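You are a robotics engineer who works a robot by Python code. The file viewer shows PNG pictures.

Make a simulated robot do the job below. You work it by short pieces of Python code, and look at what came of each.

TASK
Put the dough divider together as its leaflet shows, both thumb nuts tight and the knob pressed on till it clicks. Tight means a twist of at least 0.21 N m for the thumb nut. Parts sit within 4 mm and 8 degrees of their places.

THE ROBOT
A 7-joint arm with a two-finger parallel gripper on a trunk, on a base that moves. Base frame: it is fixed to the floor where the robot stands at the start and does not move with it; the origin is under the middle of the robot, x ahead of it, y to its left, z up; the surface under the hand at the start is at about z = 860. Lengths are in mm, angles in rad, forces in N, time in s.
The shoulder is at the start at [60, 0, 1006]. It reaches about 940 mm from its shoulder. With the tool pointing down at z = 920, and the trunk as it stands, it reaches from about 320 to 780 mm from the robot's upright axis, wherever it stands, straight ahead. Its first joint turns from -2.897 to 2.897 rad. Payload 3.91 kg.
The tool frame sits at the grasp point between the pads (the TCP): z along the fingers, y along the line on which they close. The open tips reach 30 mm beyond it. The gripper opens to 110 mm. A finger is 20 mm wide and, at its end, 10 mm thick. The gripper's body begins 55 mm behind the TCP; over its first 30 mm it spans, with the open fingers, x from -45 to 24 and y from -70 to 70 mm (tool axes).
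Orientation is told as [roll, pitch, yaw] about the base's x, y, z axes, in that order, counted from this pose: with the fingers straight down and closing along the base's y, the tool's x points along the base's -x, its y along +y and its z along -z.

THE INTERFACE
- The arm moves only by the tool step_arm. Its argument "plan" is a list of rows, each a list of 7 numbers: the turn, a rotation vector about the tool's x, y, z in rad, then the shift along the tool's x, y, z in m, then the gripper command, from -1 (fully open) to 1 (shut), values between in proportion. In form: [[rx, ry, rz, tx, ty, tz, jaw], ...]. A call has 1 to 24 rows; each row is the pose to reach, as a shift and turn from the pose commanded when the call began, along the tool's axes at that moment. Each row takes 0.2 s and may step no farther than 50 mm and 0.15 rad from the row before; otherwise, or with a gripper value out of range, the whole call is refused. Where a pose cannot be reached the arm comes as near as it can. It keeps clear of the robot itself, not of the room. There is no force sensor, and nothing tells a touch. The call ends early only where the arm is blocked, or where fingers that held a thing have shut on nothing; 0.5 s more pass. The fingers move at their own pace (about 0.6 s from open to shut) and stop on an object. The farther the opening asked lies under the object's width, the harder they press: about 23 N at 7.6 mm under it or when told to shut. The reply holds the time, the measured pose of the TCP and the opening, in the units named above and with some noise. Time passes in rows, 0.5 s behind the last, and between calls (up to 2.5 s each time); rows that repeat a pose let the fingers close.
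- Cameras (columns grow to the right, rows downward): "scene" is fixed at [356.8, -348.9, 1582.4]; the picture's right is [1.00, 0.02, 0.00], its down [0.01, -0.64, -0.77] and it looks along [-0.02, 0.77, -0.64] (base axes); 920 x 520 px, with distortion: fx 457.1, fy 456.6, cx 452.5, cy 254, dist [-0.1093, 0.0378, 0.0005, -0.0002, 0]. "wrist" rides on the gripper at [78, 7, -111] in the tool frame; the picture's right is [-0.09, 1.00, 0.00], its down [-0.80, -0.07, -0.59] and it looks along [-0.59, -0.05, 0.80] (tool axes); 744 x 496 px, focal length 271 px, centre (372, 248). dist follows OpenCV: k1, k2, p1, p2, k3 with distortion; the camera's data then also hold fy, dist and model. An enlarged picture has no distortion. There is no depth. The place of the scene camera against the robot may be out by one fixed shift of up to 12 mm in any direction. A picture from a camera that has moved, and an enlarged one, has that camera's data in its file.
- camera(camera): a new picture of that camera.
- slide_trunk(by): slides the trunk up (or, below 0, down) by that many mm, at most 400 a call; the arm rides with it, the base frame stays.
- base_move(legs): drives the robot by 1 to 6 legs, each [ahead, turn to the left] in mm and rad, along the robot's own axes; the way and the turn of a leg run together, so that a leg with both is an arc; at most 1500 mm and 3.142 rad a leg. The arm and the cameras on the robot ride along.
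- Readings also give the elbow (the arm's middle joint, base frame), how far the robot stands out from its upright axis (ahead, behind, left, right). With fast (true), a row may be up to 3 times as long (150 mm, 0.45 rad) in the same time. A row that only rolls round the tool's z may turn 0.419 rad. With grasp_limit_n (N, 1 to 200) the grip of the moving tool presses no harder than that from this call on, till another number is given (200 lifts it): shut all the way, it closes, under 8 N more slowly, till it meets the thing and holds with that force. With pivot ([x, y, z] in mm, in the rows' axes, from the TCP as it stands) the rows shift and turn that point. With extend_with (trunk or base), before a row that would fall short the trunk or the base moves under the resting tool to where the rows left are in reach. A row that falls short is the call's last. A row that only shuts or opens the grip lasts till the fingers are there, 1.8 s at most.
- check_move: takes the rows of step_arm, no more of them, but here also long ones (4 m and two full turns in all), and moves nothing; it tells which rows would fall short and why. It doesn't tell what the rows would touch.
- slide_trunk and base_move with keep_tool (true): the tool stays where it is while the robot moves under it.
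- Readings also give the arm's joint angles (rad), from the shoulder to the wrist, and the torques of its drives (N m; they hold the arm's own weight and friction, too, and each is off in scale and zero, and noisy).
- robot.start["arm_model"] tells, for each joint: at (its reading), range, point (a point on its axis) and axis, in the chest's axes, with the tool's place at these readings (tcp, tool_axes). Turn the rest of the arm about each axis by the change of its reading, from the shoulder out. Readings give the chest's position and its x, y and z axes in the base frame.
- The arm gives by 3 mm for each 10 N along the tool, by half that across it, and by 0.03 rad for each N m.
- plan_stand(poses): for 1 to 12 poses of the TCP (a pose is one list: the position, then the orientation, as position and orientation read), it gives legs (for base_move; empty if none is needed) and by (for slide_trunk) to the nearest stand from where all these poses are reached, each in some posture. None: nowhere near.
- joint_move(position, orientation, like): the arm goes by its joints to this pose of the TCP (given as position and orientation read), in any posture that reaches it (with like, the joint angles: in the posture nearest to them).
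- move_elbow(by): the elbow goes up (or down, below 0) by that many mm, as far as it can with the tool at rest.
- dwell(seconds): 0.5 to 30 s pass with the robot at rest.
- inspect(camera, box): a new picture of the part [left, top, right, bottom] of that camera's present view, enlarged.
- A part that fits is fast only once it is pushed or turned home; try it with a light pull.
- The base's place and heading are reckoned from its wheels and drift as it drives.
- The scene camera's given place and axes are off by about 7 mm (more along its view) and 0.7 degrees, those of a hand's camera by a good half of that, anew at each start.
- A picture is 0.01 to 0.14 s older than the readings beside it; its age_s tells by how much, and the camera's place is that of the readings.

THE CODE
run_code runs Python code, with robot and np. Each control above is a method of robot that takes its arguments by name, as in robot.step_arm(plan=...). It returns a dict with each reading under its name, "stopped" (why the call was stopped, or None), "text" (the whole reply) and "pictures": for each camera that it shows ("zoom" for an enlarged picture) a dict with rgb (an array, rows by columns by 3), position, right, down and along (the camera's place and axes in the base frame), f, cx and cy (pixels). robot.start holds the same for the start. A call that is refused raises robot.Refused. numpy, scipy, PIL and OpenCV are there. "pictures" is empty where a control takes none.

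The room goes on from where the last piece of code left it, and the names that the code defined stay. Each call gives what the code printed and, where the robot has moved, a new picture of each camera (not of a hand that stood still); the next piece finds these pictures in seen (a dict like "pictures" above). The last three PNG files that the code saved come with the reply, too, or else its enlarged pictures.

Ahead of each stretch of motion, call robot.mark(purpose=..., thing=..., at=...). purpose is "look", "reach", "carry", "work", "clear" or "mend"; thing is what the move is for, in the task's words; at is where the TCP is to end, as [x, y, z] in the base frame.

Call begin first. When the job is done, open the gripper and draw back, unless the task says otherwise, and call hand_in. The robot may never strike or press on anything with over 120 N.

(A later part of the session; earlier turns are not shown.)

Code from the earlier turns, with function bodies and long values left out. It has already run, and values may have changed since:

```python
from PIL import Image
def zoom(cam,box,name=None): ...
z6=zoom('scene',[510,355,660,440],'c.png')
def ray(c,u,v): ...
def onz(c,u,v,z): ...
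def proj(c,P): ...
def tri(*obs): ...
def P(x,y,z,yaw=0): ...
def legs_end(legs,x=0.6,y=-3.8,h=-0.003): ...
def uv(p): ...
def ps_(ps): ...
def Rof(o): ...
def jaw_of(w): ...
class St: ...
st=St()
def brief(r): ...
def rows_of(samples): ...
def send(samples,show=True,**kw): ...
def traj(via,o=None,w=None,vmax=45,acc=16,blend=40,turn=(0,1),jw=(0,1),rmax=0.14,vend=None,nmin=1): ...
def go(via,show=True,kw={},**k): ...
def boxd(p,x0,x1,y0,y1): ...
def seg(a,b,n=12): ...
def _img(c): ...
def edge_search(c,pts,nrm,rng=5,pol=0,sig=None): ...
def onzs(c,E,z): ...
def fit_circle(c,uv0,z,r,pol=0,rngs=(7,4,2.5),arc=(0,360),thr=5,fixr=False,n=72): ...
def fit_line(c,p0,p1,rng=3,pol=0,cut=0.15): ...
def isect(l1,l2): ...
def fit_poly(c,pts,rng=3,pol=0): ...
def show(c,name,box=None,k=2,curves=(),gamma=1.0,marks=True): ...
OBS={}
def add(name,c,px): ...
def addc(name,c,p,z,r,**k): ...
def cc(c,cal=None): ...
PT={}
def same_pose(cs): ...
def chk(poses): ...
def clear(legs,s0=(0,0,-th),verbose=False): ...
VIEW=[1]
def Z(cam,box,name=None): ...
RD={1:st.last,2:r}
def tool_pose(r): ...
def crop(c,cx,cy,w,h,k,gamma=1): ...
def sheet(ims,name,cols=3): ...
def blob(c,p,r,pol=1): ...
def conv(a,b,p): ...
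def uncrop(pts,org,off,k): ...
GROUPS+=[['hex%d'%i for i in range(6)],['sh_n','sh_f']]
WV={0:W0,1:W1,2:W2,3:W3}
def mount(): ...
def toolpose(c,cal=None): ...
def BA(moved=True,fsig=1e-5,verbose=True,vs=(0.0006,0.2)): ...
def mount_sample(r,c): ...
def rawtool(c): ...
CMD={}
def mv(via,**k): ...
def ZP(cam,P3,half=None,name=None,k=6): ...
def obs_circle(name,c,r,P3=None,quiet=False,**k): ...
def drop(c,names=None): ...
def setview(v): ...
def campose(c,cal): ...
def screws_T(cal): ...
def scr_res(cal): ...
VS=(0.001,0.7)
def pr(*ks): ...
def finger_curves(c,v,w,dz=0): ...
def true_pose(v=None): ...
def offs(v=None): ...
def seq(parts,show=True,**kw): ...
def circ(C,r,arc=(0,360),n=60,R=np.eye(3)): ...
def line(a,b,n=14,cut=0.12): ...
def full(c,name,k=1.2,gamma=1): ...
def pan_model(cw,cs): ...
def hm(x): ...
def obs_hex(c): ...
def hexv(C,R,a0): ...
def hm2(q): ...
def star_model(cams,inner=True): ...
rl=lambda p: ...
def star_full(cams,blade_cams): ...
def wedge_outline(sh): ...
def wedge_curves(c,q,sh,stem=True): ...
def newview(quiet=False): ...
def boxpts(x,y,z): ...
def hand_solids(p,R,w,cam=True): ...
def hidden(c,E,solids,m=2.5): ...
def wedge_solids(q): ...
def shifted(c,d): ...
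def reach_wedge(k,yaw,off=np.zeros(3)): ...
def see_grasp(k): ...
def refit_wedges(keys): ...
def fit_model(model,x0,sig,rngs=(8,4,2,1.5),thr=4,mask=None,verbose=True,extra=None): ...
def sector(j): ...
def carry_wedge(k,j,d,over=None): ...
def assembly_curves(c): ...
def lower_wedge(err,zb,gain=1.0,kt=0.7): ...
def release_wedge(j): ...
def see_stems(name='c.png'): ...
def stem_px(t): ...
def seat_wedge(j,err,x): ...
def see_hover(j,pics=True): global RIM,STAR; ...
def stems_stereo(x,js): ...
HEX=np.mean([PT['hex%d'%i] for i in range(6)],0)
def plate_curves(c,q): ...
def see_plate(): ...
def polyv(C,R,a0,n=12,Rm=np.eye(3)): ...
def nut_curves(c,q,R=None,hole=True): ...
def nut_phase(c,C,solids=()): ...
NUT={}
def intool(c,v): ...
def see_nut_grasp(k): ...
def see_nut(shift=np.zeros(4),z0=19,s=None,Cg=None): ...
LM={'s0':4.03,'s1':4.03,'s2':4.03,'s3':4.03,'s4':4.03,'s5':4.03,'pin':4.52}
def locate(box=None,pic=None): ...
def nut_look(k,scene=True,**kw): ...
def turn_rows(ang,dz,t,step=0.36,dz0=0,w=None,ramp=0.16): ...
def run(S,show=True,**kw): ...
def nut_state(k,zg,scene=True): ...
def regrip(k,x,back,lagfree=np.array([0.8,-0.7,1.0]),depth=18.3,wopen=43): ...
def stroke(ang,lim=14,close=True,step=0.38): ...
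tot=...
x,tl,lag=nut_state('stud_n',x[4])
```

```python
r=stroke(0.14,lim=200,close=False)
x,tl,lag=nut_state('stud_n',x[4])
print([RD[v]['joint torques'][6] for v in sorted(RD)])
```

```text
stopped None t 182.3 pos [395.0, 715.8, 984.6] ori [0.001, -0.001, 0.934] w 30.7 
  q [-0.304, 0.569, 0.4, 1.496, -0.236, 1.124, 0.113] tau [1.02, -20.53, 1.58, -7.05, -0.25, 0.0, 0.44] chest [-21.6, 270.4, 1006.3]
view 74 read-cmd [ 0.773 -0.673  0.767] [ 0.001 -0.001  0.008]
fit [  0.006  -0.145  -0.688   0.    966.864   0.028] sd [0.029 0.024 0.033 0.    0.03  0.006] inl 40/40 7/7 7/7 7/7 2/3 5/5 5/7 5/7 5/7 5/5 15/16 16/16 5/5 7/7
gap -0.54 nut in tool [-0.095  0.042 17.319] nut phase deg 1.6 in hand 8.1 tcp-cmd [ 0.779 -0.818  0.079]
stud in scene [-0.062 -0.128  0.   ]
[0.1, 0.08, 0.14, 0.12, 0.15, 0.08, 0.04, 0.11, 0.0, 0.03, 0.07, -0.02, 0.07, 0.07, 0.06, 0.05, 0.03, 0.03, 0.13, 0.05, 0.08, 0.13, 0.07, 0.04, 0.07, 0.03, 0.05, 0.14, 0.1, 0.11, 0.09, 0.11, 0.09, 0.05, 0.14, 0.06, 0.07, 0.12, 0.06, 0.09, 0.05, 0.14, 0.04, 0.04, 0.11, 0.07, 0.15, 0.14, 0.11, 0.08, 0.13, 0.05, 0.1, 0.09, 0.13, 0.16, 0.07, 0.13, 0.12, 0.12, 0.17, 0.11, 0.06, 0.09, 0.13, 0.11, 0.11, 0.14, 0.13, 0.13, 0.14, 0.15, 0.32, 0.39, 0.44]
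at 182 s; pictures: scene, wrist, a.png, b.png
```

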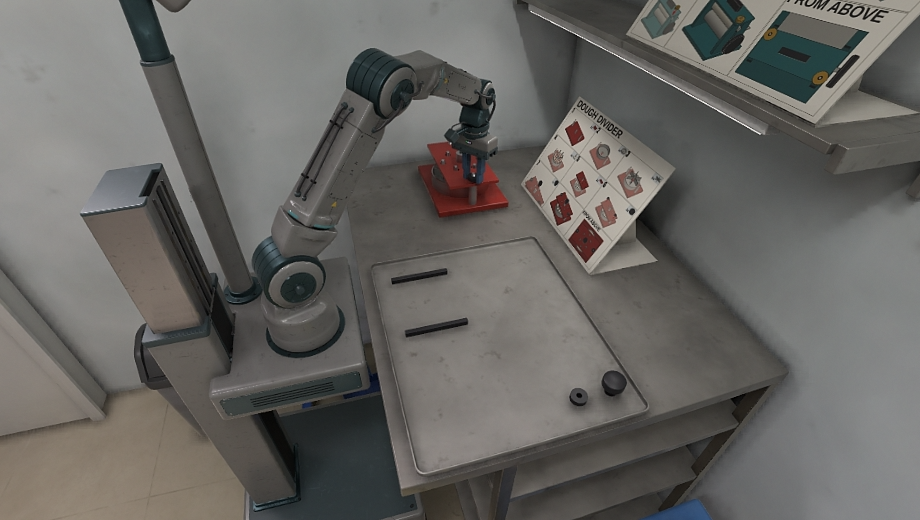

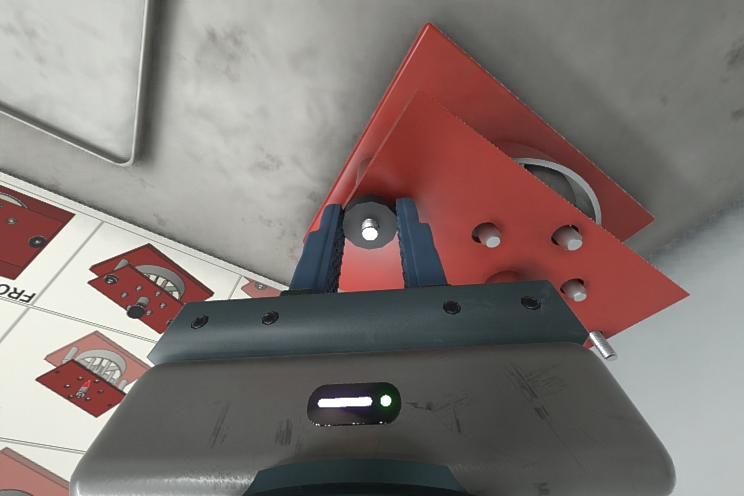

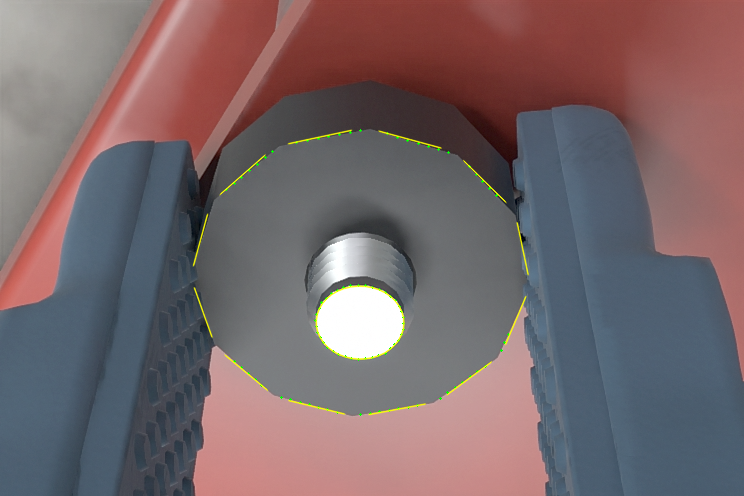

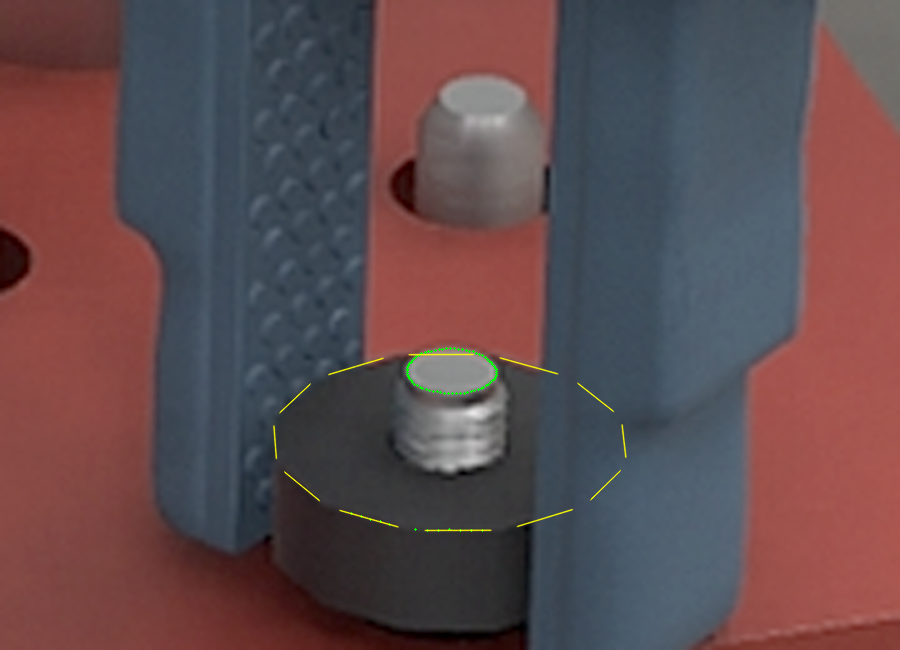

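```python
N1=x.copy()
robot.mark(purpose='clear',thing='thumb nut',at=rl(st.p+[0,0,35]))
r=seq([dict(w=45),dict(via=[st.p+[0,0,35]],acc=12)],show=False)
x,tl,lag=nut_state('stud_n',x[4]) if False else (x,tl,lag)
s=ZP('scene',PT['stud_n']);cs=cc(s);print('nut 1 after release',fit_model(lambda q:nut_curves(cs,np.r_[PT['stud_n'][:2],q,0,0],hole=False),N1[4:6],[1,.1],rngs=(2,1.5),thr=2.5),N1[4:6])
G=np.r_[NUT['nut2'][:2],896]-[1.5,-1.6,0.5];yaw=NUT['nut2'][3]+np.radians(120)
robot.mark(purpose='reach',thing='thumb nut',at=rl(G))
r=mv([st.p+[15,-55,8],[G[0],G[1],960],G],o=yaw,w=47,blend=[28,32],vend=10,turn=(0.05,.85))
d=see_nut_grasp('nut2')
```

```text
fit [966.718  -0.001] sd [0.026 0.014] inl 7/7 7/7 2/7 7/7 7/7 7/7 6/7 7/7 7/7 7/7 6/7 7/7
nut 1 after release [966.718  -0.001] [966.864   0.028]
stopped None t 188.7 pos [571.9, 109.6, 895.4] ori [-0.002, 0.001, 2.125] w 47.4 
  q [0.888, 0.693, 0.394, 1.564, -0.305, 0.942, -2.222] tau [0.94, -20.79, 2.84, -5.41, -0.01, -0.04, 0.07] chest [-21.6, 270.0, 1006.1]
view 76 read-cmd [ 1.407 -1.835 -0.299] [-0.003  0.001  0.001]
nut2 r 5.26 mad 0.02 72 C [573.669 108.855 878.044] d [ 0.518 -0.238]
fit [573.387 109.466 876.948   0.027  -0.      0.   ] sd [0.022 0.043 0.075 0.004 0.001 0.001] inl 7/7 7/7 7/7 7/7 7/7 7/7 7/7 7/7 7/7 7/7 7/7 7/7 36/36
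nut top - tcp [  0.319   0.685 -18.254] yaw diff -0.003014902283591303
at 189 s; pictures: scene, wrist, a.png
```

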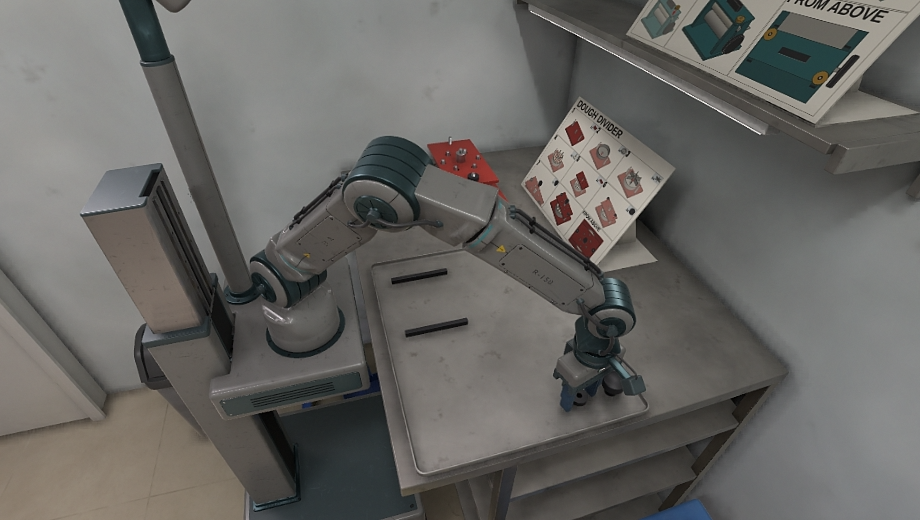

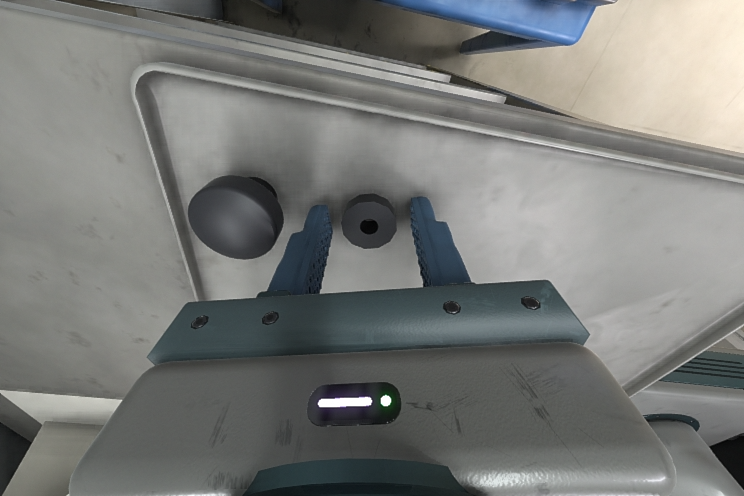

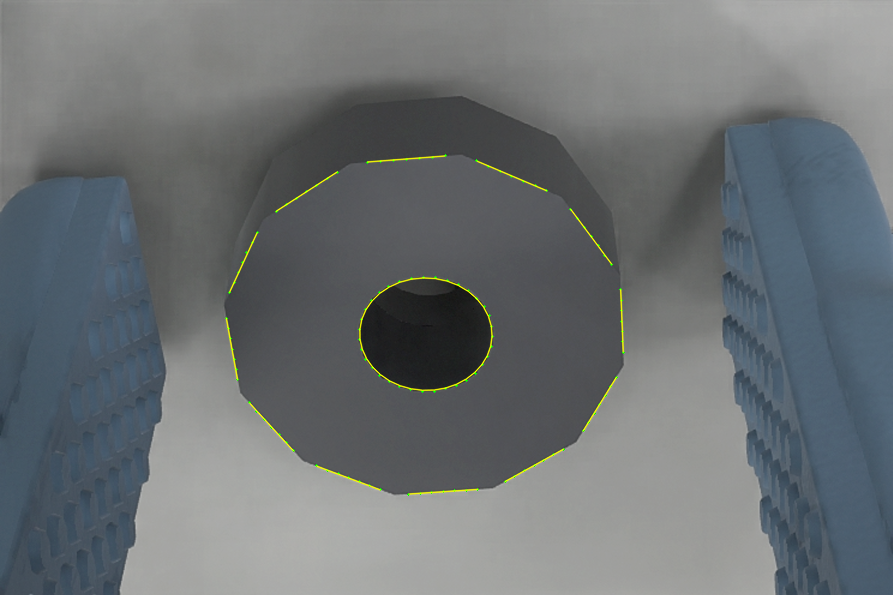

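```python
OBS['nut2'].pop()
KW=Z('wrist',[165,165,315,265],'a.png');KS=Z('scene',[510,355,660,440],'b.png')
Image.fromarray(np.hstack([crop({'rgb':z6['rgb']},620,175,200,200,3,.6),crop({'rgb':KS['rgb']},620,175,200,200,3,.6)])).save('c.png')
```

```text
at 189 s; pictures: a.png, b.png, c.png
```

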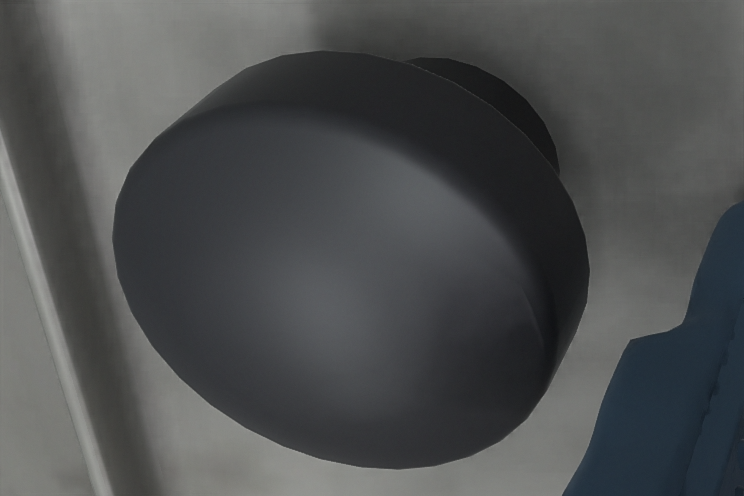

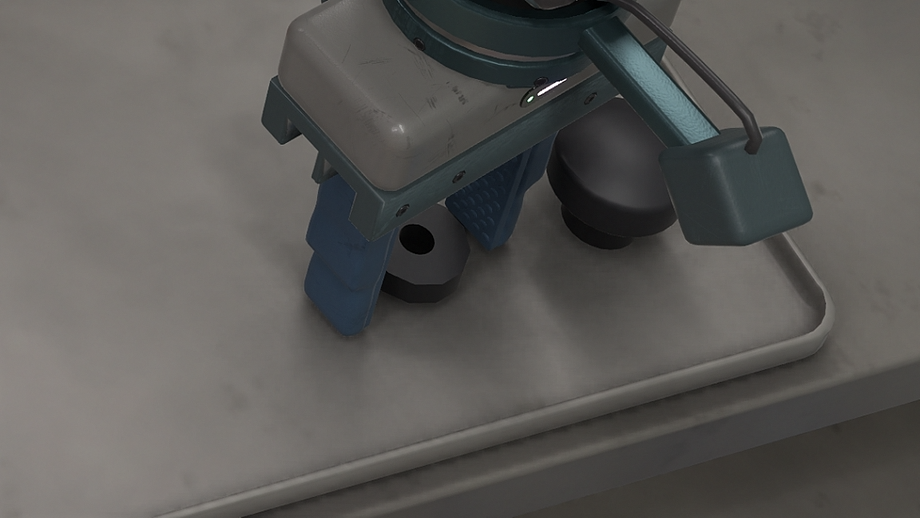

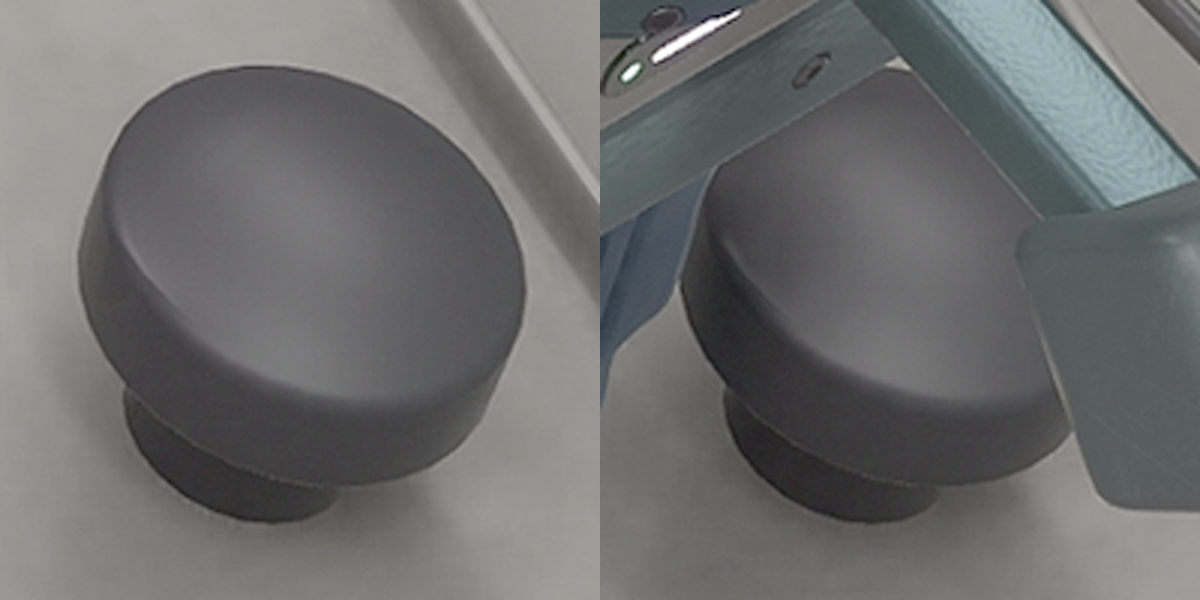

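```python
def knob_curves(c,C,sh,neck=True,half=75,nh=45):
    """C: centre of the head's top edge; sh: head radius, head depth, neck radius, full height"""
    a=np.degrees(np.arctan2(*(c['position']-C)[[1,0]]))
    out=[(c,circ(C,sh[0],(a+180-half,a+180+half),40),0),(c,circ(C-[0,0,sh[1]],sh[0],(a-half+10,a+half-10),40),0)]
    if neck: out.append((c,circ(C-[0,0,sh[3]],sh[2],(a-nh,a+nh),24),0))
    return out
cw=shifted(cc(KW),np.r_[PT['nut2']-[573.5,109.2,877.4],0]);cs=cc(z6)
C=onz(cs,625,152,902)
KN=fit_model(lambda q:knob_curves(cs,q[:3],q[3:]),[*C,22.5,16,13,39],[3,3,.1,2,3,2,.1],rngs=(8,4,2),thr=3)
cands=[]
for zt in (896,899,902,905,908):
    o_,d_=ray(cs,*proj(cs,KN[:3])[0]);Cz=o_+d_*(zt-o_[2])/d_[2];E=proj(cw,circ(Cz,KN[3]));print(zt,E[:,0].min(),E[:,1].max());cands.append((abs(E[:,0].min()-113)+abs(E[:,1].max()-468),zt,Cz))
Cz=min(cands)[2]
KN=fit_model(lambda q:knob_curves(cs,q[:3],q[3:])+knob_curves(cw,q[:3],q[3:]),[*Cz,*KN[3:]],[3,3,3,2,3,2,3],rngs=(8,6,4,2,1.5),thr=3)
print('knob bottom z',KN[2]-KN[6]);full(KW,'a.png',k=1,gamma=.7)
r=seq([dict(w=0)])
if not r['stopped'] and 28<r['width']<33:
    robot.mark(purpose='carry',thing='thumb nut',at=rl([*PT['stud_f'][:2],990]))
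    z0=r['chest position'][2];r=robot.slide_trunk(by=150);print(r['text']);st.last=r;print(st.p+[0,0,r['chest position'][2]-z0])
```

```text
fit [635.119 124.501 901.998  20.427  21.746  11.195  38.96 ] sd [0.062 0.097 0.1   0.055 0.194 0.1   0.098] inl 40/40 22/38 15/24
896 116.3362701395996 465.08590857910957
899 114.99506811776371 473.2434759951425
902 113.58378672930405 481.7772598753518
905 112.09678603482234 490.7139004517763
908 110.52780421412479 500.0826139857205
fit [637.427 128.205 897.185  20.327  22.987  11.838  34.337] sd [0.033 0.078 0.104 0.035 0.113 0.097 0.165] inl 39/40 29/37 24/24 40/40 20/29 24/24
knob bottom z 862.8480467031886
stopped None t 189.7 pos [571.4, 110.7, 896.4] ori [-0.002, 0.001, 2.125] w 30.0 
  q [0.887, 0.693, 0.394, 1.564, -0.305, 0.942, -2.22] tau [0.34, -19.9, 2.43, -5.21, -0.08, -0.06, 0.14] chest [-21.5, 270.1, 1006.1]
time_s: 192.1
position: [571.9, 109.6, 1044.5]
orientation: [-0.002, 0.001, 2.125]
width: 30.0
joint angles: [0.888, 0.695, 0.396, 1.564, -0.309, 0.942, -2.218]
joint torques: [0.99, -20.93, 2.95, -5.56, 0.05, 0.09, 0.02]
elbow: [268.0, 151.1, 1428.9]
trunk travel left (down, up): [-601.0, 9.0]
robot x, y, heading: [-18.5, 271.0, 0.299]
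stands out: [580.0, 254.0, 267.0, 429.0]
chest position: [-20.2, 270.4, 1156.0]
chest axes: [[0.9561, 0.293, 0.0], [-0.293, 0.9561, 0.0], [0.0, 0.0, 1.0]]
[ 571.66   110.616 1045.4  ]
at 192 s; pictures: scene, wrist, a.png
```

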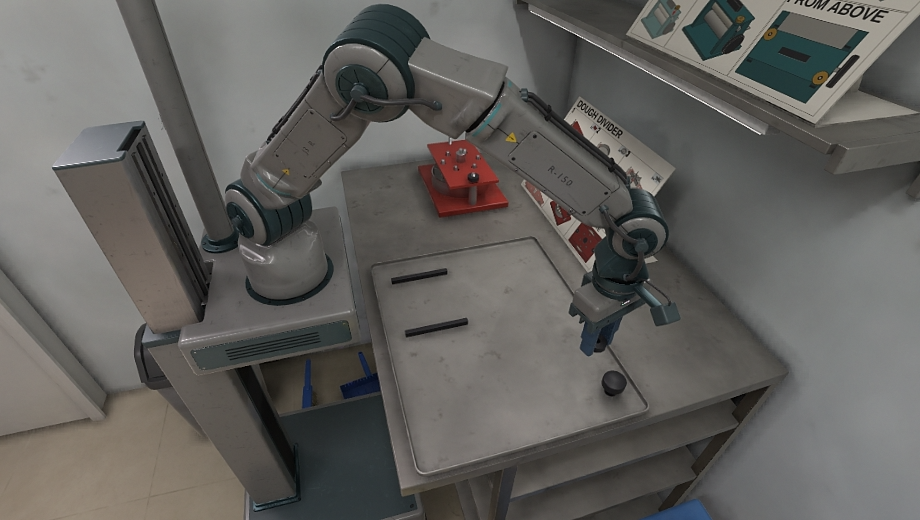

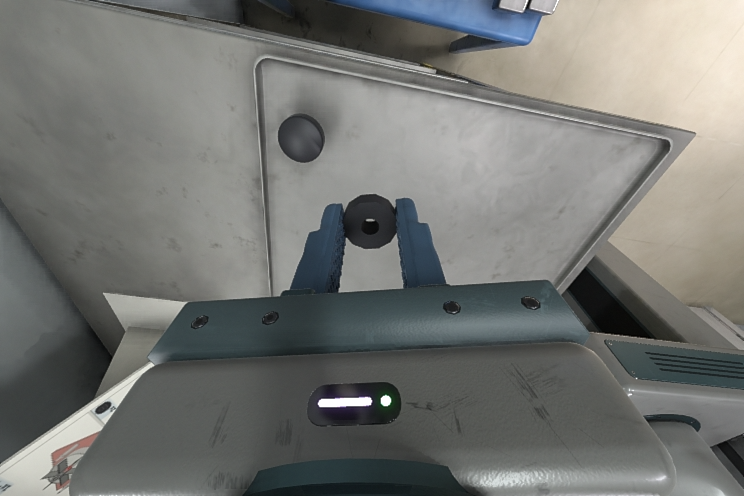

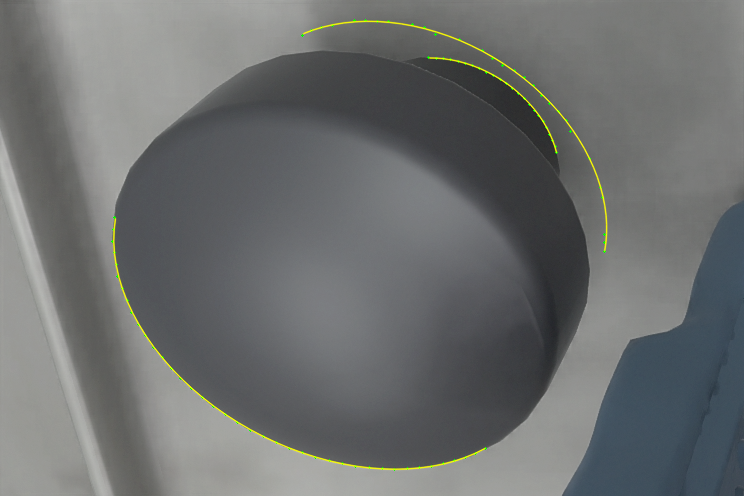

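```python
KN[4]=14
KN=fit_model(lambda q:knob_curves(cs,q[:3],q[3:])+knob_curves(cw,q[:3],q[3:]),KN,[3,3,3,2,3,2,3],rngs=(6,4,2,1.5),thr=3)
st.p=st.p+[0,0,150];VIEW[0]+=1;RD[VIEW[0]]=st.last;CMD[VIEW[0]]=(st.p.copy(),st.o.copy())
W=newview();q=see_nut(z0=17.5);p,R=toolpose(W);TN=R.T@(q[:3]-p)
yaw2=np.radians(220)
T=np.r_[PT['stud_f'][:2],974+4.5+15.1]-Rof([0,0,yaw2])@TN-[0.6,-1.0,0.5];print(T)
chk([[T[0],T[1],1040,yaw2],[*T,yaw2],[T[0],T[1],985,yaw2],[T[0],T[1],984,2.],[T[0],T[1],984,-0.36]])
full(KW,'b.png',k=1,gamma=.7)
```

```text
fit [637.432 128.249 896.999  20.444  14.49   11.874  34.154] sd [0.031 0.071 0.095 0.036 0.113 0.096 0.164] inl 40/40 34/39 24/24 40/40 29/40 24/24
view 78 read-cmd [ 1.233 -1.551 -0.879] [-0.003  0.     0.   ]
fit [ 572.69   109.583 1026.588    2.106   -0.002   -0.006] sd [0.055 0.108 0.197 0.005 0.003 0.003] inl 7/7 6/6 5/5 5/5 7/7 6/6 2/2 4/4 7/7 7/7 36/36
nut top [ 572.69   109.583 1026.588] in tool [-0.556 -0.051 18.033] yaw in hand -0.017996778561282234 tcp-cmd [ 1.233 -1.551 -0.879]
[ 329.48   936.873 1011.133]
[np.float64(329.4798644927832), np.float64(936.8732350648396), 984, -0.36] every row is in reach
at 192 s; pictures: scene, wrist, a.png, b.png
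```

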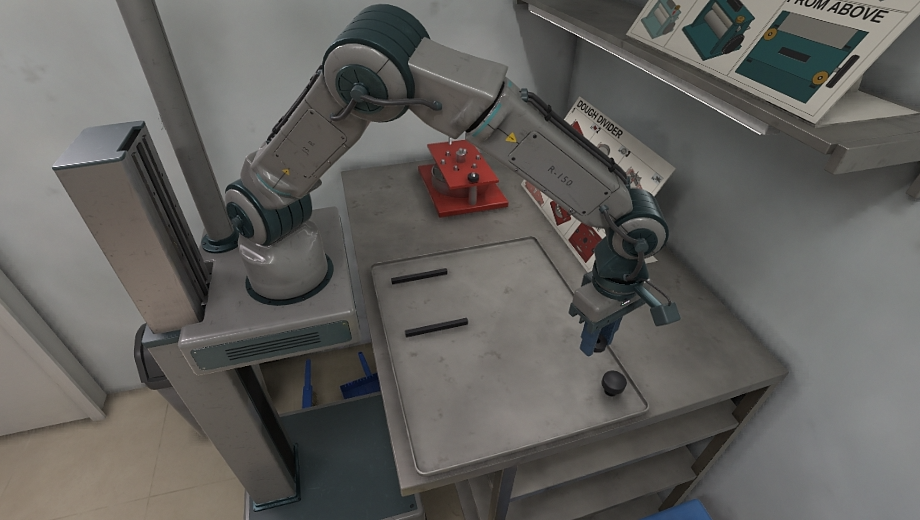

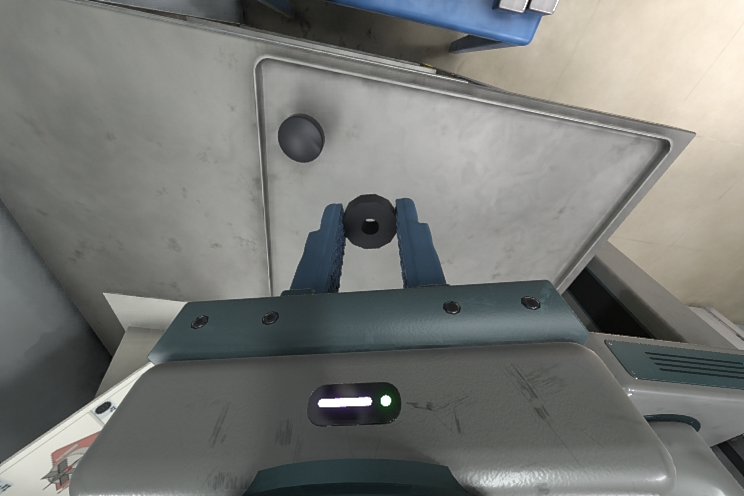

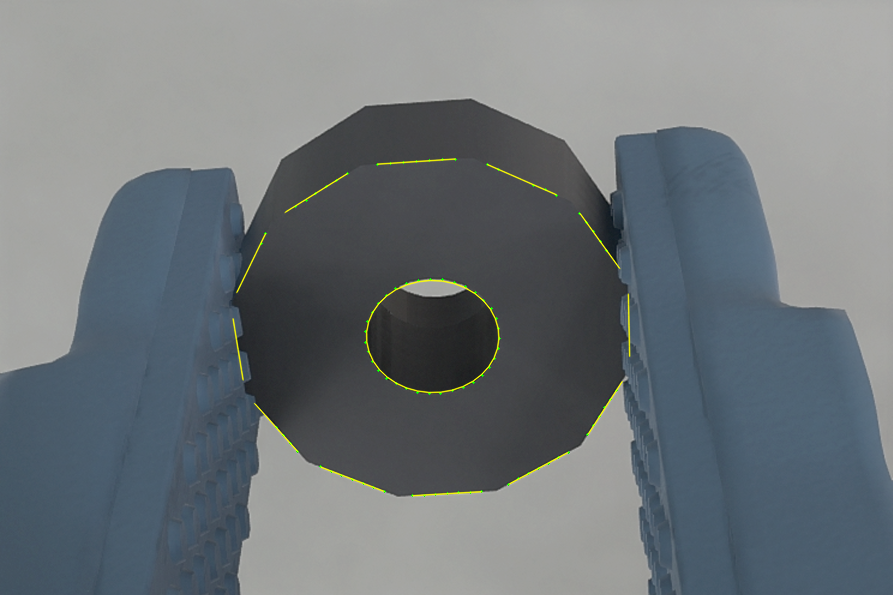

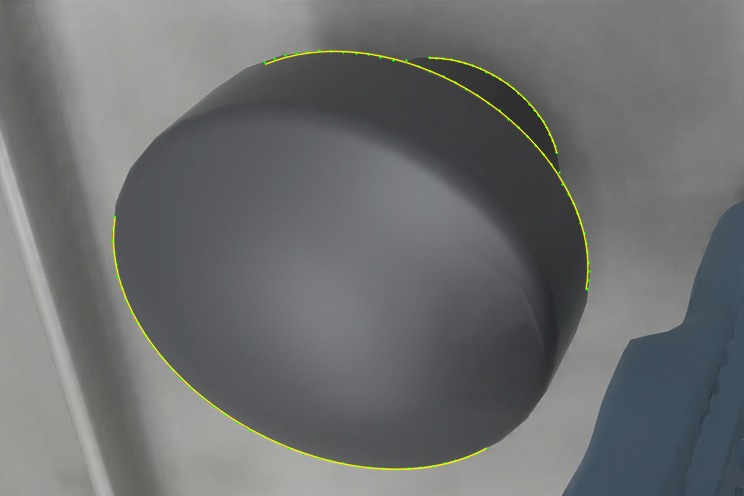

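```python
e=(T-st.p)[:2];e/=np.linalg.norm(e)
r=mv([[*(T[:2]-75*e),1043],[T[0],T[1],1028],T],o=yaw2,blend=[35,14],vend=8,turn=(0.08,.9))
print(r['elbow'])
del LM['stud_f']
q=nut_look('stud_f',z0=18)
```

```text
stopped None t 197.3 pos [331.7, 938.3, 1010.8] ori [0.001, 0.001, -2.448] w 30.0 
  q [-0.637, 1.244, 0.731, 0.667, -0.7, 1.384, -2.468] tau [0.46, -26.45, 3.83, -4.69, -0.01, -0.01, 0.13] chest [-20.2, 270.8, 1156.0]
[234.9, 600.8, 1251.4]
view 79 read-cmd [ 1.556  0.824 -0.224] [ 0.001  0.002 -0.005]
fit [-0.591 -1.586 -1.383  0.002] sd [0.049 0.056 0.058 0.   ] inl 7/30 30/30 30/30
fit [330.128 935.713 991.529   3.818   0.005  -0.004] sd [0.102 0.072 0.204 0.005 0.003 0.003] inl 7/7 6/6 5/5 7/7 7/7 7/7 1/2 4/4 7/7 7/7 36/36
nut top [330.128 935.713 991.529] in tool [-0.529  0.088 17.996] yaw in hand -0.016793305634097866 tcp-cmd [ 0.965 -0.762 -1.607]
nut-stud [ 0.507  0.158 17.495] bottom above plate 24.129288389995395
at 197 s; pictures: scene, wrist, a.png, b.png
```

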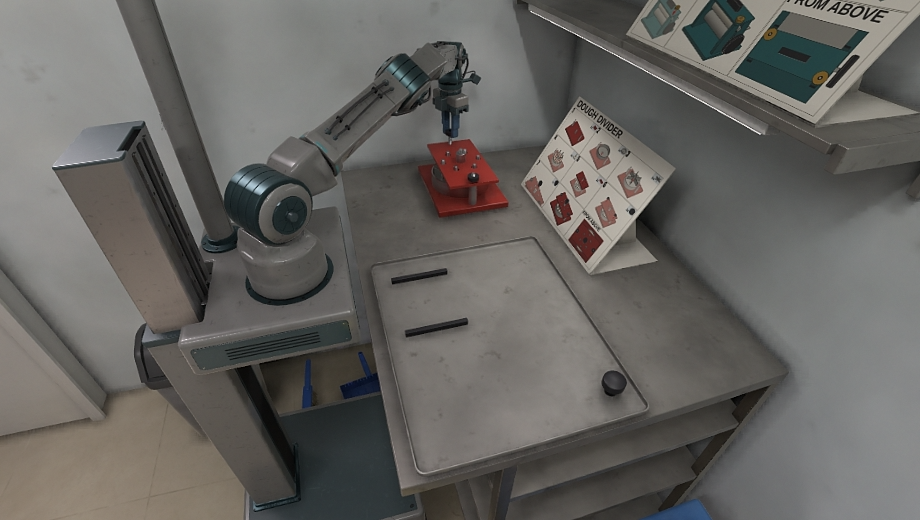

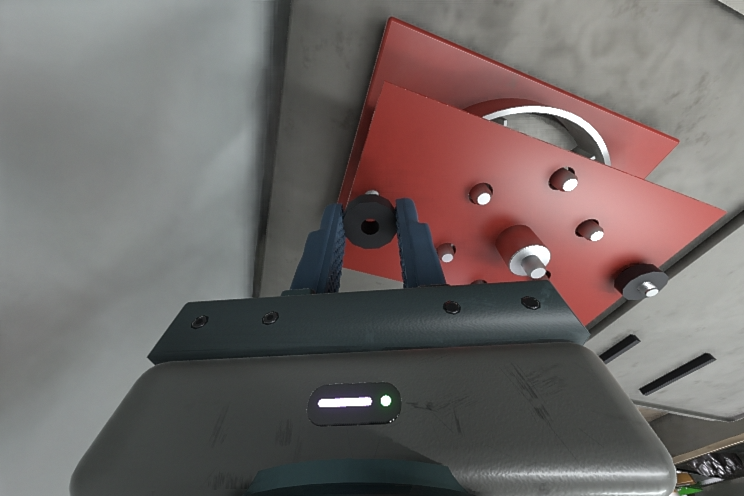

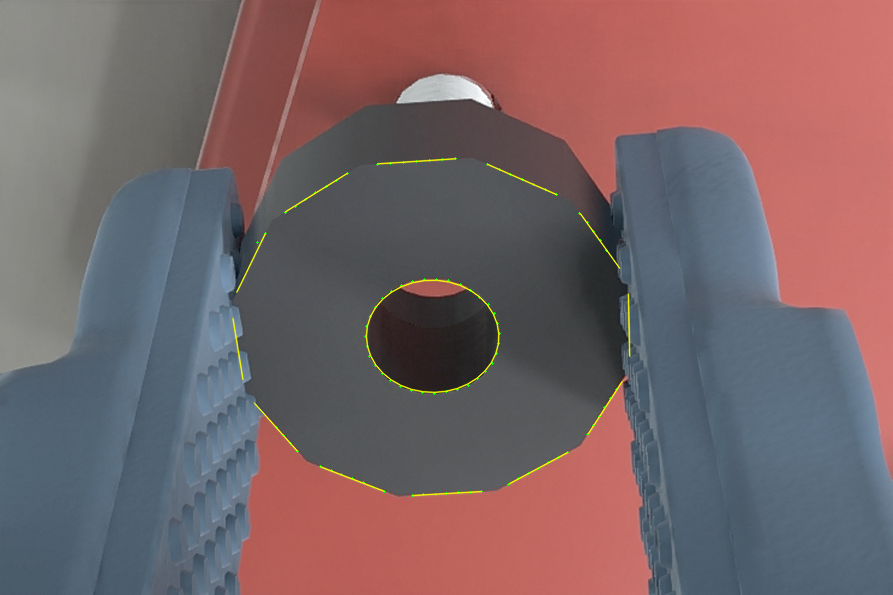

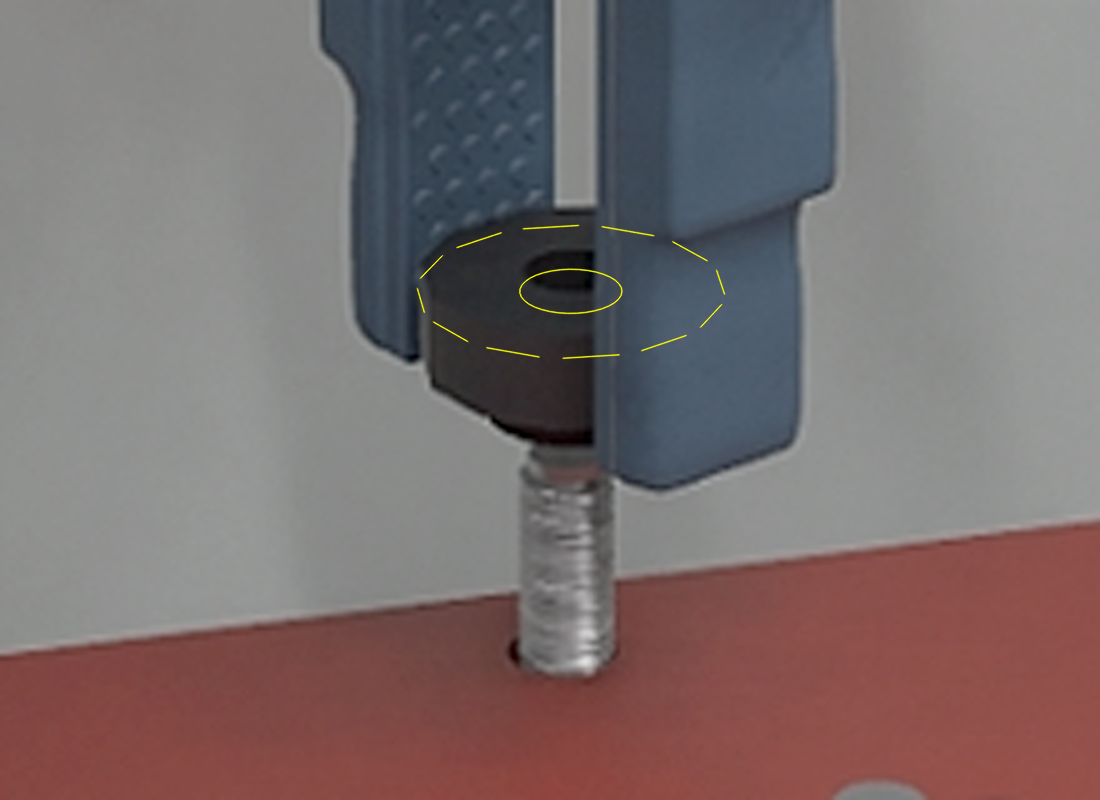

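```python
s=ZP('scene',HEX+[0,0,40]);W=WV[VIEW[0]]
for k,r_ in [('s%d'%j,4.03) for j in range(6)]+[('pin',4.52),('stud_f',4.0),('stud_n',4.0)]: 
    f=obs_circle(None,s,r_,PT[k],rngs=(1.5,1.5),thr=2,fixr=True,quiet=True);print(k,f['C']-PT[k],round(f['mad'],2))
    if not k.startswith('stud'): OBS['n'+k]=[];add('n'+k,s,f['px']);PT['n'+k]=f['C']
a=Z('wrist',[430,160,680,310])
for k,r_ in [('ns0',4.03),('ns1',4.03),('ns2',4.03),('ns5',4.03),('npin',4.52),('stud_n',4.0)]: obs_circle(k,a,r_,rngs=(5,3,1.5),pol=-1)
GROUPS.append(['ns%d'%j for j in range(6)]+['s0'])
sn=ZP('scene',PT['stud_f']);e=Z('wrist',[310,180,434,263]);PT['nutH']=q[:3].copy()
obs_circle('nutH',e,5.26,pol=1,rngs=(14,6,3,1.5));obs_circle('nutH',sn,5.26,q[:3]+[.3,0,2],pol=1,rngs=(2,1.5),arc=(75,290),fixr=True,thr=2)
SD=BA(vs=VS,fsig=0.003);pr('stud_f','stud_n','nutH','npin','pin','ns0','s0','ns1','s1','ns2','s2','ns5','s5');print('nut-stud',PT['nutH']-PT['stud_f'],offs())
full(a,'a.png');Image.fromarray(crop(s,460,250,500,320,2.2,.8)).save('b.png');Image.fromarray(crop(sn,460,250,160,120,5,.6)).save('c.png')
```

```text
s0 [-0.196 -0.213  0.   ] 0.06
s1 [-0.267 -0.614  0.   ] 0.05
s2 [-0.063 -0.201  0.   ] 0.17
s3 [-0.115 -0.126  0.   ] 0.14
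s4 [-0.097 -0.255  0.   ] 0.13
s5 [-0.216 -0.214  0.   ] 0.08
pin [-0.019  0.037  0.   ] 0.09
stud_f [-0.02  -0.178  0.   ] 0.38
stud_n [-0.043 -0.568  0.   ] 0.07
ns0 r 4.07 mad 0.02 72 C [412.315 839.76  961.792] d [0.546 0.229]
ns1 r 4.03 mad 0.01 72 C [374.684 877.591 962.2  ] d [0.496 1.427]
ns2 r 4.04 mad 0.01 72 C [324.795 862.113 961.754] d [0.22  0.282]
ns5 r 4.06 mad 0.02 72 C [400.572 787.916 961.83 ] d [0.524 0.16 ]
npin r 4.57 mad 0.02 72 C [362.246 824.594 989.675] d [ 0.222 -0.332]
stud_n r 4.05 mad 0.03 72 C [395.76  715.132 974.019] d [ 0.424 -0.098]
nutH r 5.36 mad 0.02 62 C [329.898 936.928 991.529] d [-0.229  1.215]
nutH r 5.26 mad 0.03 43 C [330.615 935.92  993.529] d [0.188 0.207]
w [-2.769 -4.813  0.959  1.371 -2.13  -3.867] +- [0.708 0.635 0.47  0.073 0.255 0.227]
s [ 1.469  1.745 -3.076 -0.18   1.913 13.564] +- [0.646 0.991 0.822 1.016 0.725 1.674]
T0 [-0.079 -0.046 -5.274 -0.169 -3.855  0.006] +- [0.286 0.289 1.023 0.784 0.754 0.271]
f [0.212 0.158] x [-1.302 -0.081 -0.099 -1.694] outliers,rms ([], np.float64(0.24878366520395806)) 
scr [-0.   0.1  0.1  0.2 -0.  -0.1  0.  -0.2 -0.2 -0.3 -0.  -0.2  0.   0.3  0.3  0.3 -0.1  0.  -0.   0.   0.   0.1 -0.  -0.1  0.4  0.1  0.2 -0.2 -0.1
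  0.1]
{0: [-1.2, 0.0, 1.7, 0.5, 0.2, -0.4], 1: [0.2, -0.5, -1.5, -0.5, -0.3, 0.5], 3: [-0.2, 0.4, 0.2, 0.2, 0.3, -0.0], 4: [0.0, -0.4, -0.2, -0.7, -0.5, 0.1], 6: [0.3, -0.0, 0.1, 0.1, 0.6, 0.1], 8: [0.1, 0.0, 0.1, -0.2, 0.4, 0.2], 10: [-0.1, 0.5, 0.1, -0.3, -0.4, 0.4], 12: [-0.1, -0.2, -0.2, 0.5, -0.4, 0.4], 13: [-0.2, 0.1, 0.2, -0.2, -0.2, -0.3], 15: [0.1, -0.2, -0.5, 0.5, -0.7, -0.0], 28: [-0.1, -0.0, 0.4, -0.0, -0.2, 0.2], 41: [-0.1, -0.0, -0.1, -0.0, 0.3, -0.5], 46: [0.6, 0.3, 0.0, -0.5, 1.1, -0.3], 47: [0.2, 0.1, 0.0, 0.0, 0.4, -0.2], 52: [-0.0, -0.2, -0.0, 0.1, -0.2, 0.4], 55: [0.2, -0.2, 0.2, 0.9, -0.0, -0.2], 79: [-0.1, 0.2, -0.1, -0.3, -0.4, -0.4]}
stud_f [329.691 935.695 974.088] [0.291 0.376 0.344]
stud_n [395.396 715.338 974.061] [0.231 0.26  0.306]
nutH [330.606 937.144 993.142] [0.314 0.412 0.368]
npin [362.051 824.781 989.875] [0.265 0.335 0.328]
pin [362.109 825.01  989.723] [0.261 0.292 0.336]
ns0 [411.903 839.652 961.851] [0.27  0.339 0.334]
s0 [412.041 839.867 961.845] [0.284 0.312 0.329]
ns1 [374.316 877.119 961.846] [0.278 0.359 0.341]
Traceback (most recent call last):
  File "code88", line 11, in <module>
    SD=BA(vs=VS,fsig=0.003);pr('stud_f','stud_n','nutH','npin','pin','ns0','s0','ns1','s1','ns2','s2','ns5','s5');print('nut-stud',PT['nutH']-PT['stud_f'],offs())
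                            ~~^^^^^^^^^^^^^^^^^^^^^^^^^^^^^^^^^^^^^^^^^^^^^^^^^^^^^^^^^^^^^^^^^^^^^^^^^^^^^^^^^^^
  File "code29", line 40, in pr
    for k in ks: print(k,PT[k],SD[k])
                               ~~^^^
KeyError: 's1'
at 197 s; pictures: 450_zoom.png, 451_zoom.png, 452_zoom.png
```

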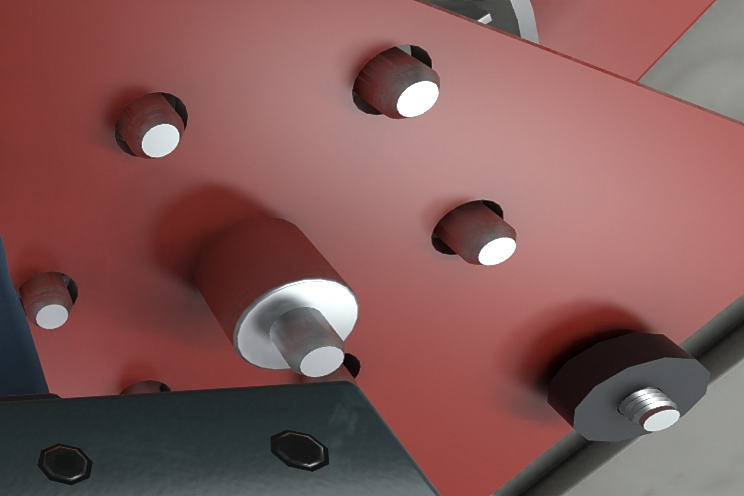

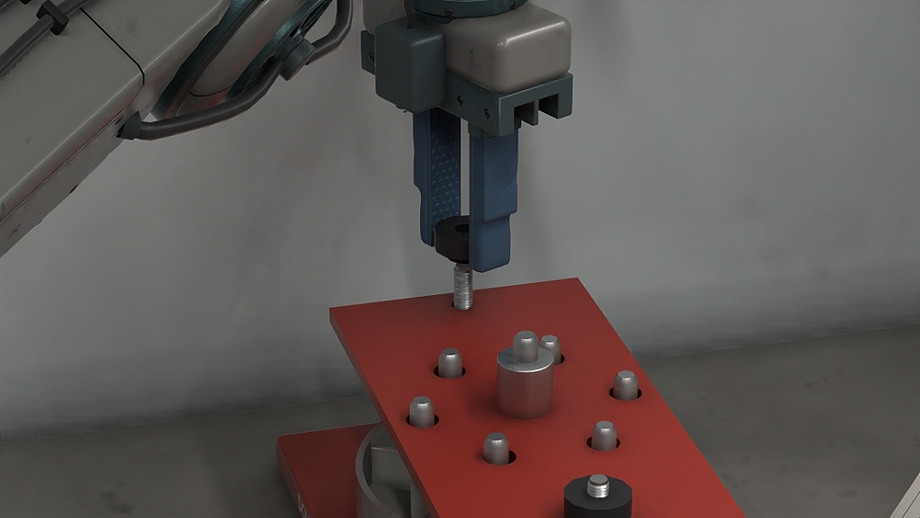

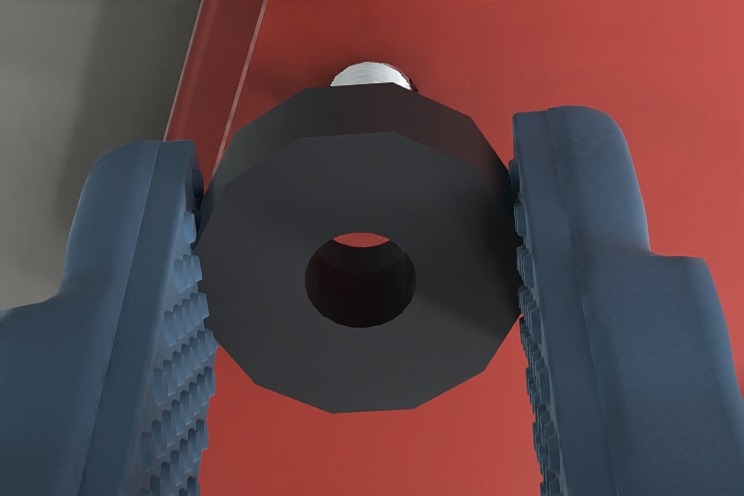

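```python
for j in range(6): PT['s%d'%j]=PT['ns%d'%j].copy()
PT['pin']=PT['npin'].copy();LM.pop('stud_n',None)
r=seq([dict(via=[st.p+[-0.7,-1.1,-2],st.p+[-0.7,-1.1,-8]],acc=2,vmax=2.5,blend=.7)])
q=nut_look('stud_f',z0=18)
```

```text
stopped None t 198.7 pos [330.1, 937.3, 1002.5] ori [-0.002, -0.001, -2.447] w 30.0 
  q [-0.628, 1.246, 0.73, 0.689, -0.7, 1.365, -2.461] tau [1.17, -26.64, 3.55, -5.2, -0.28, 0.07, 0.07] chest [-20.3, 270.9, 1156.0]
view 80 read-cmd [ 1.432  0.82  -0.506] [-0.002 -0.001 -0.004]
fit [ 0.597 -0.871  0.038 -0.001] sd [0.041 0.046 0.049 0.   ] inl 30/30 30/30 30/30
fit [330.512 935.646 985.22    3.818   0.008  -0.008] sd [0.049 0.034 0.095 0.006 0.003 0.002] inl 7/7 6/6 5/5 7/7 7/7 6/6 1/2 4/4 7/7 7/7 36/36 2/2 2/2
nut top [330.512 935.646 985.22 ] in tool [-0.263 -0.104 17.446] yaw in hand -0.017327998163962466 tcp-cmd [ 2.028 -0.051 -0.468]
nut-stud [ 0.821 -0.049 11.131] bottom above plate 17.819612938899922
at 199 s; pictures: scene, wrist, a.png, b.png
```

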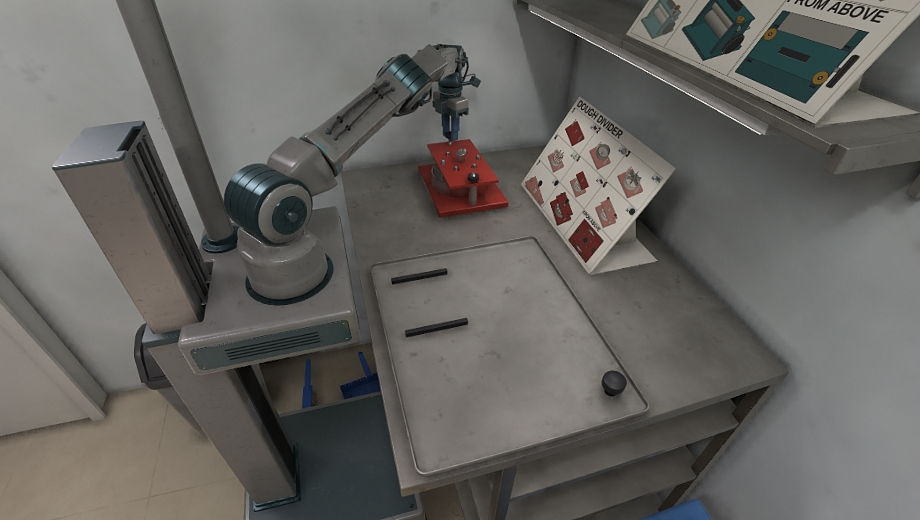

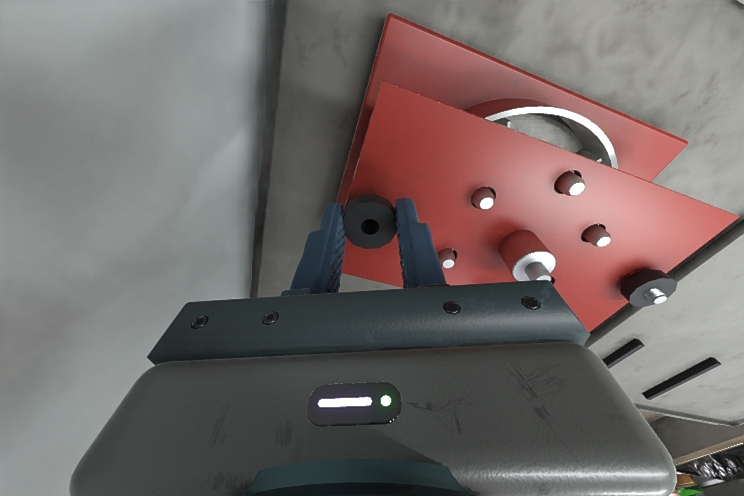

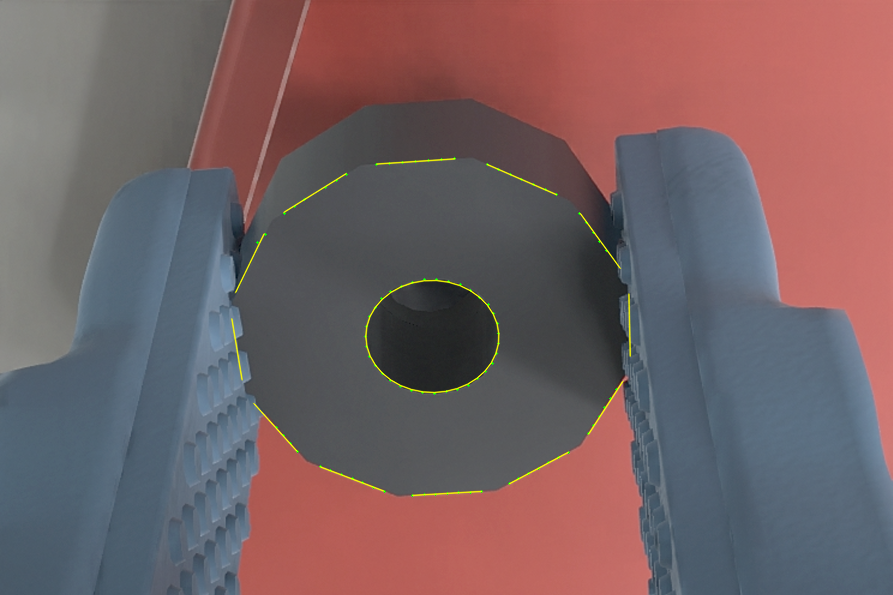

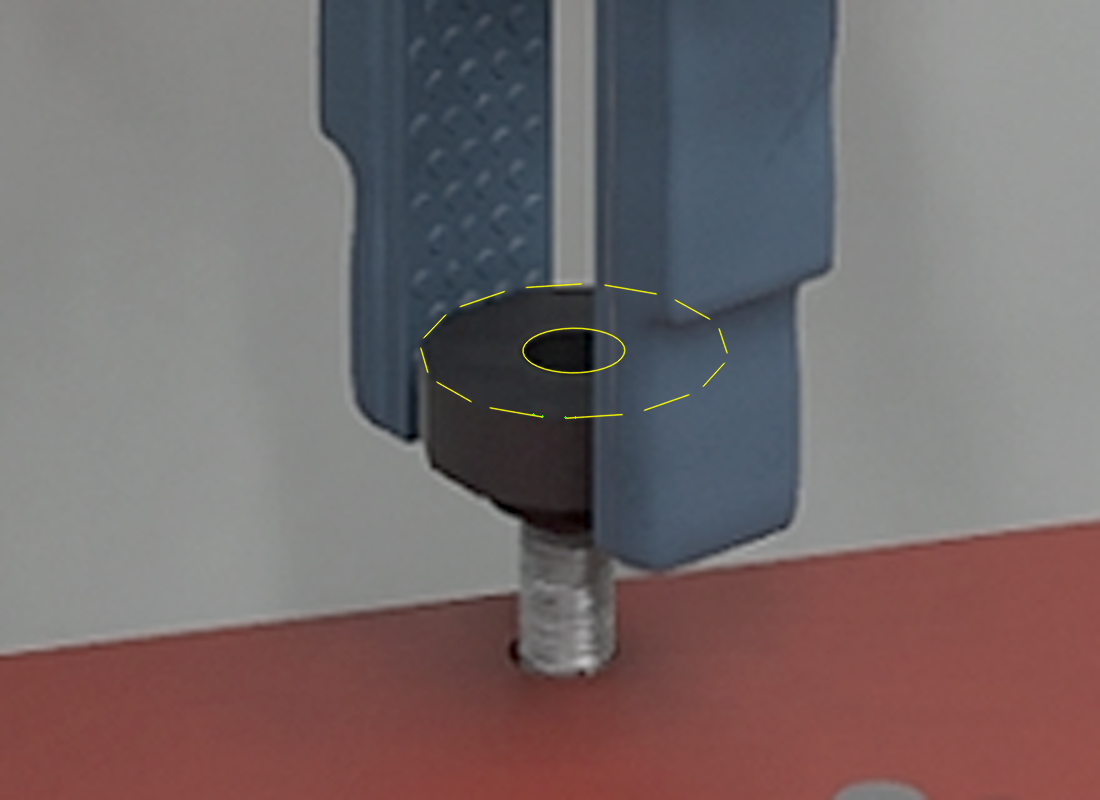

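```python
r=seq([dict(via=[st.p+[-0.55,0,-2.5],st.p+[-0.55,0,-14.6]],acc=2.5,vmax=3.5,blend=.7)])
x,tl,lag=nut_state('stud_f',971.4)
```

```text
stopped None t 200.0 pos [329.7, 935.6, 989.8] ori [-0.002, 0.003, -2.449] w 29.9 
  q [-0.627, 1.257, 0.723, 0.707, -0.703, 1.337, -2.454] tau [1.89, -25.16, 2.87, -3.56, -0.27, 1.03, 0.15] chest [-20.3, 270.9, 1156.0]
view 81 read-cmd [2.322 0.643 1.246] [-0.002  0.003 -0.005]
fit [ -0.589  -0.565  -0.353   0.    971.435   0.134] sd [0.025 0.019 0.028 0.    0.033 0.007] inl 40/40 7/7 5/6 1/1 3/3 7/7 7/7 7/7 5/5 4/4 7/7 16/16 16/16 16/16 2/2 1/1
gap 4.03 nut in tool [-0.355 -0.023 17.99 ] nut phase deg 7.7 in hand -2.0 tcp-cmd [1.733 0.078 0.893]
stud in scene [ 0.175 -0.238  0.   ]
at 200 s; pictures: scene, wrist, a.png, b.png
```

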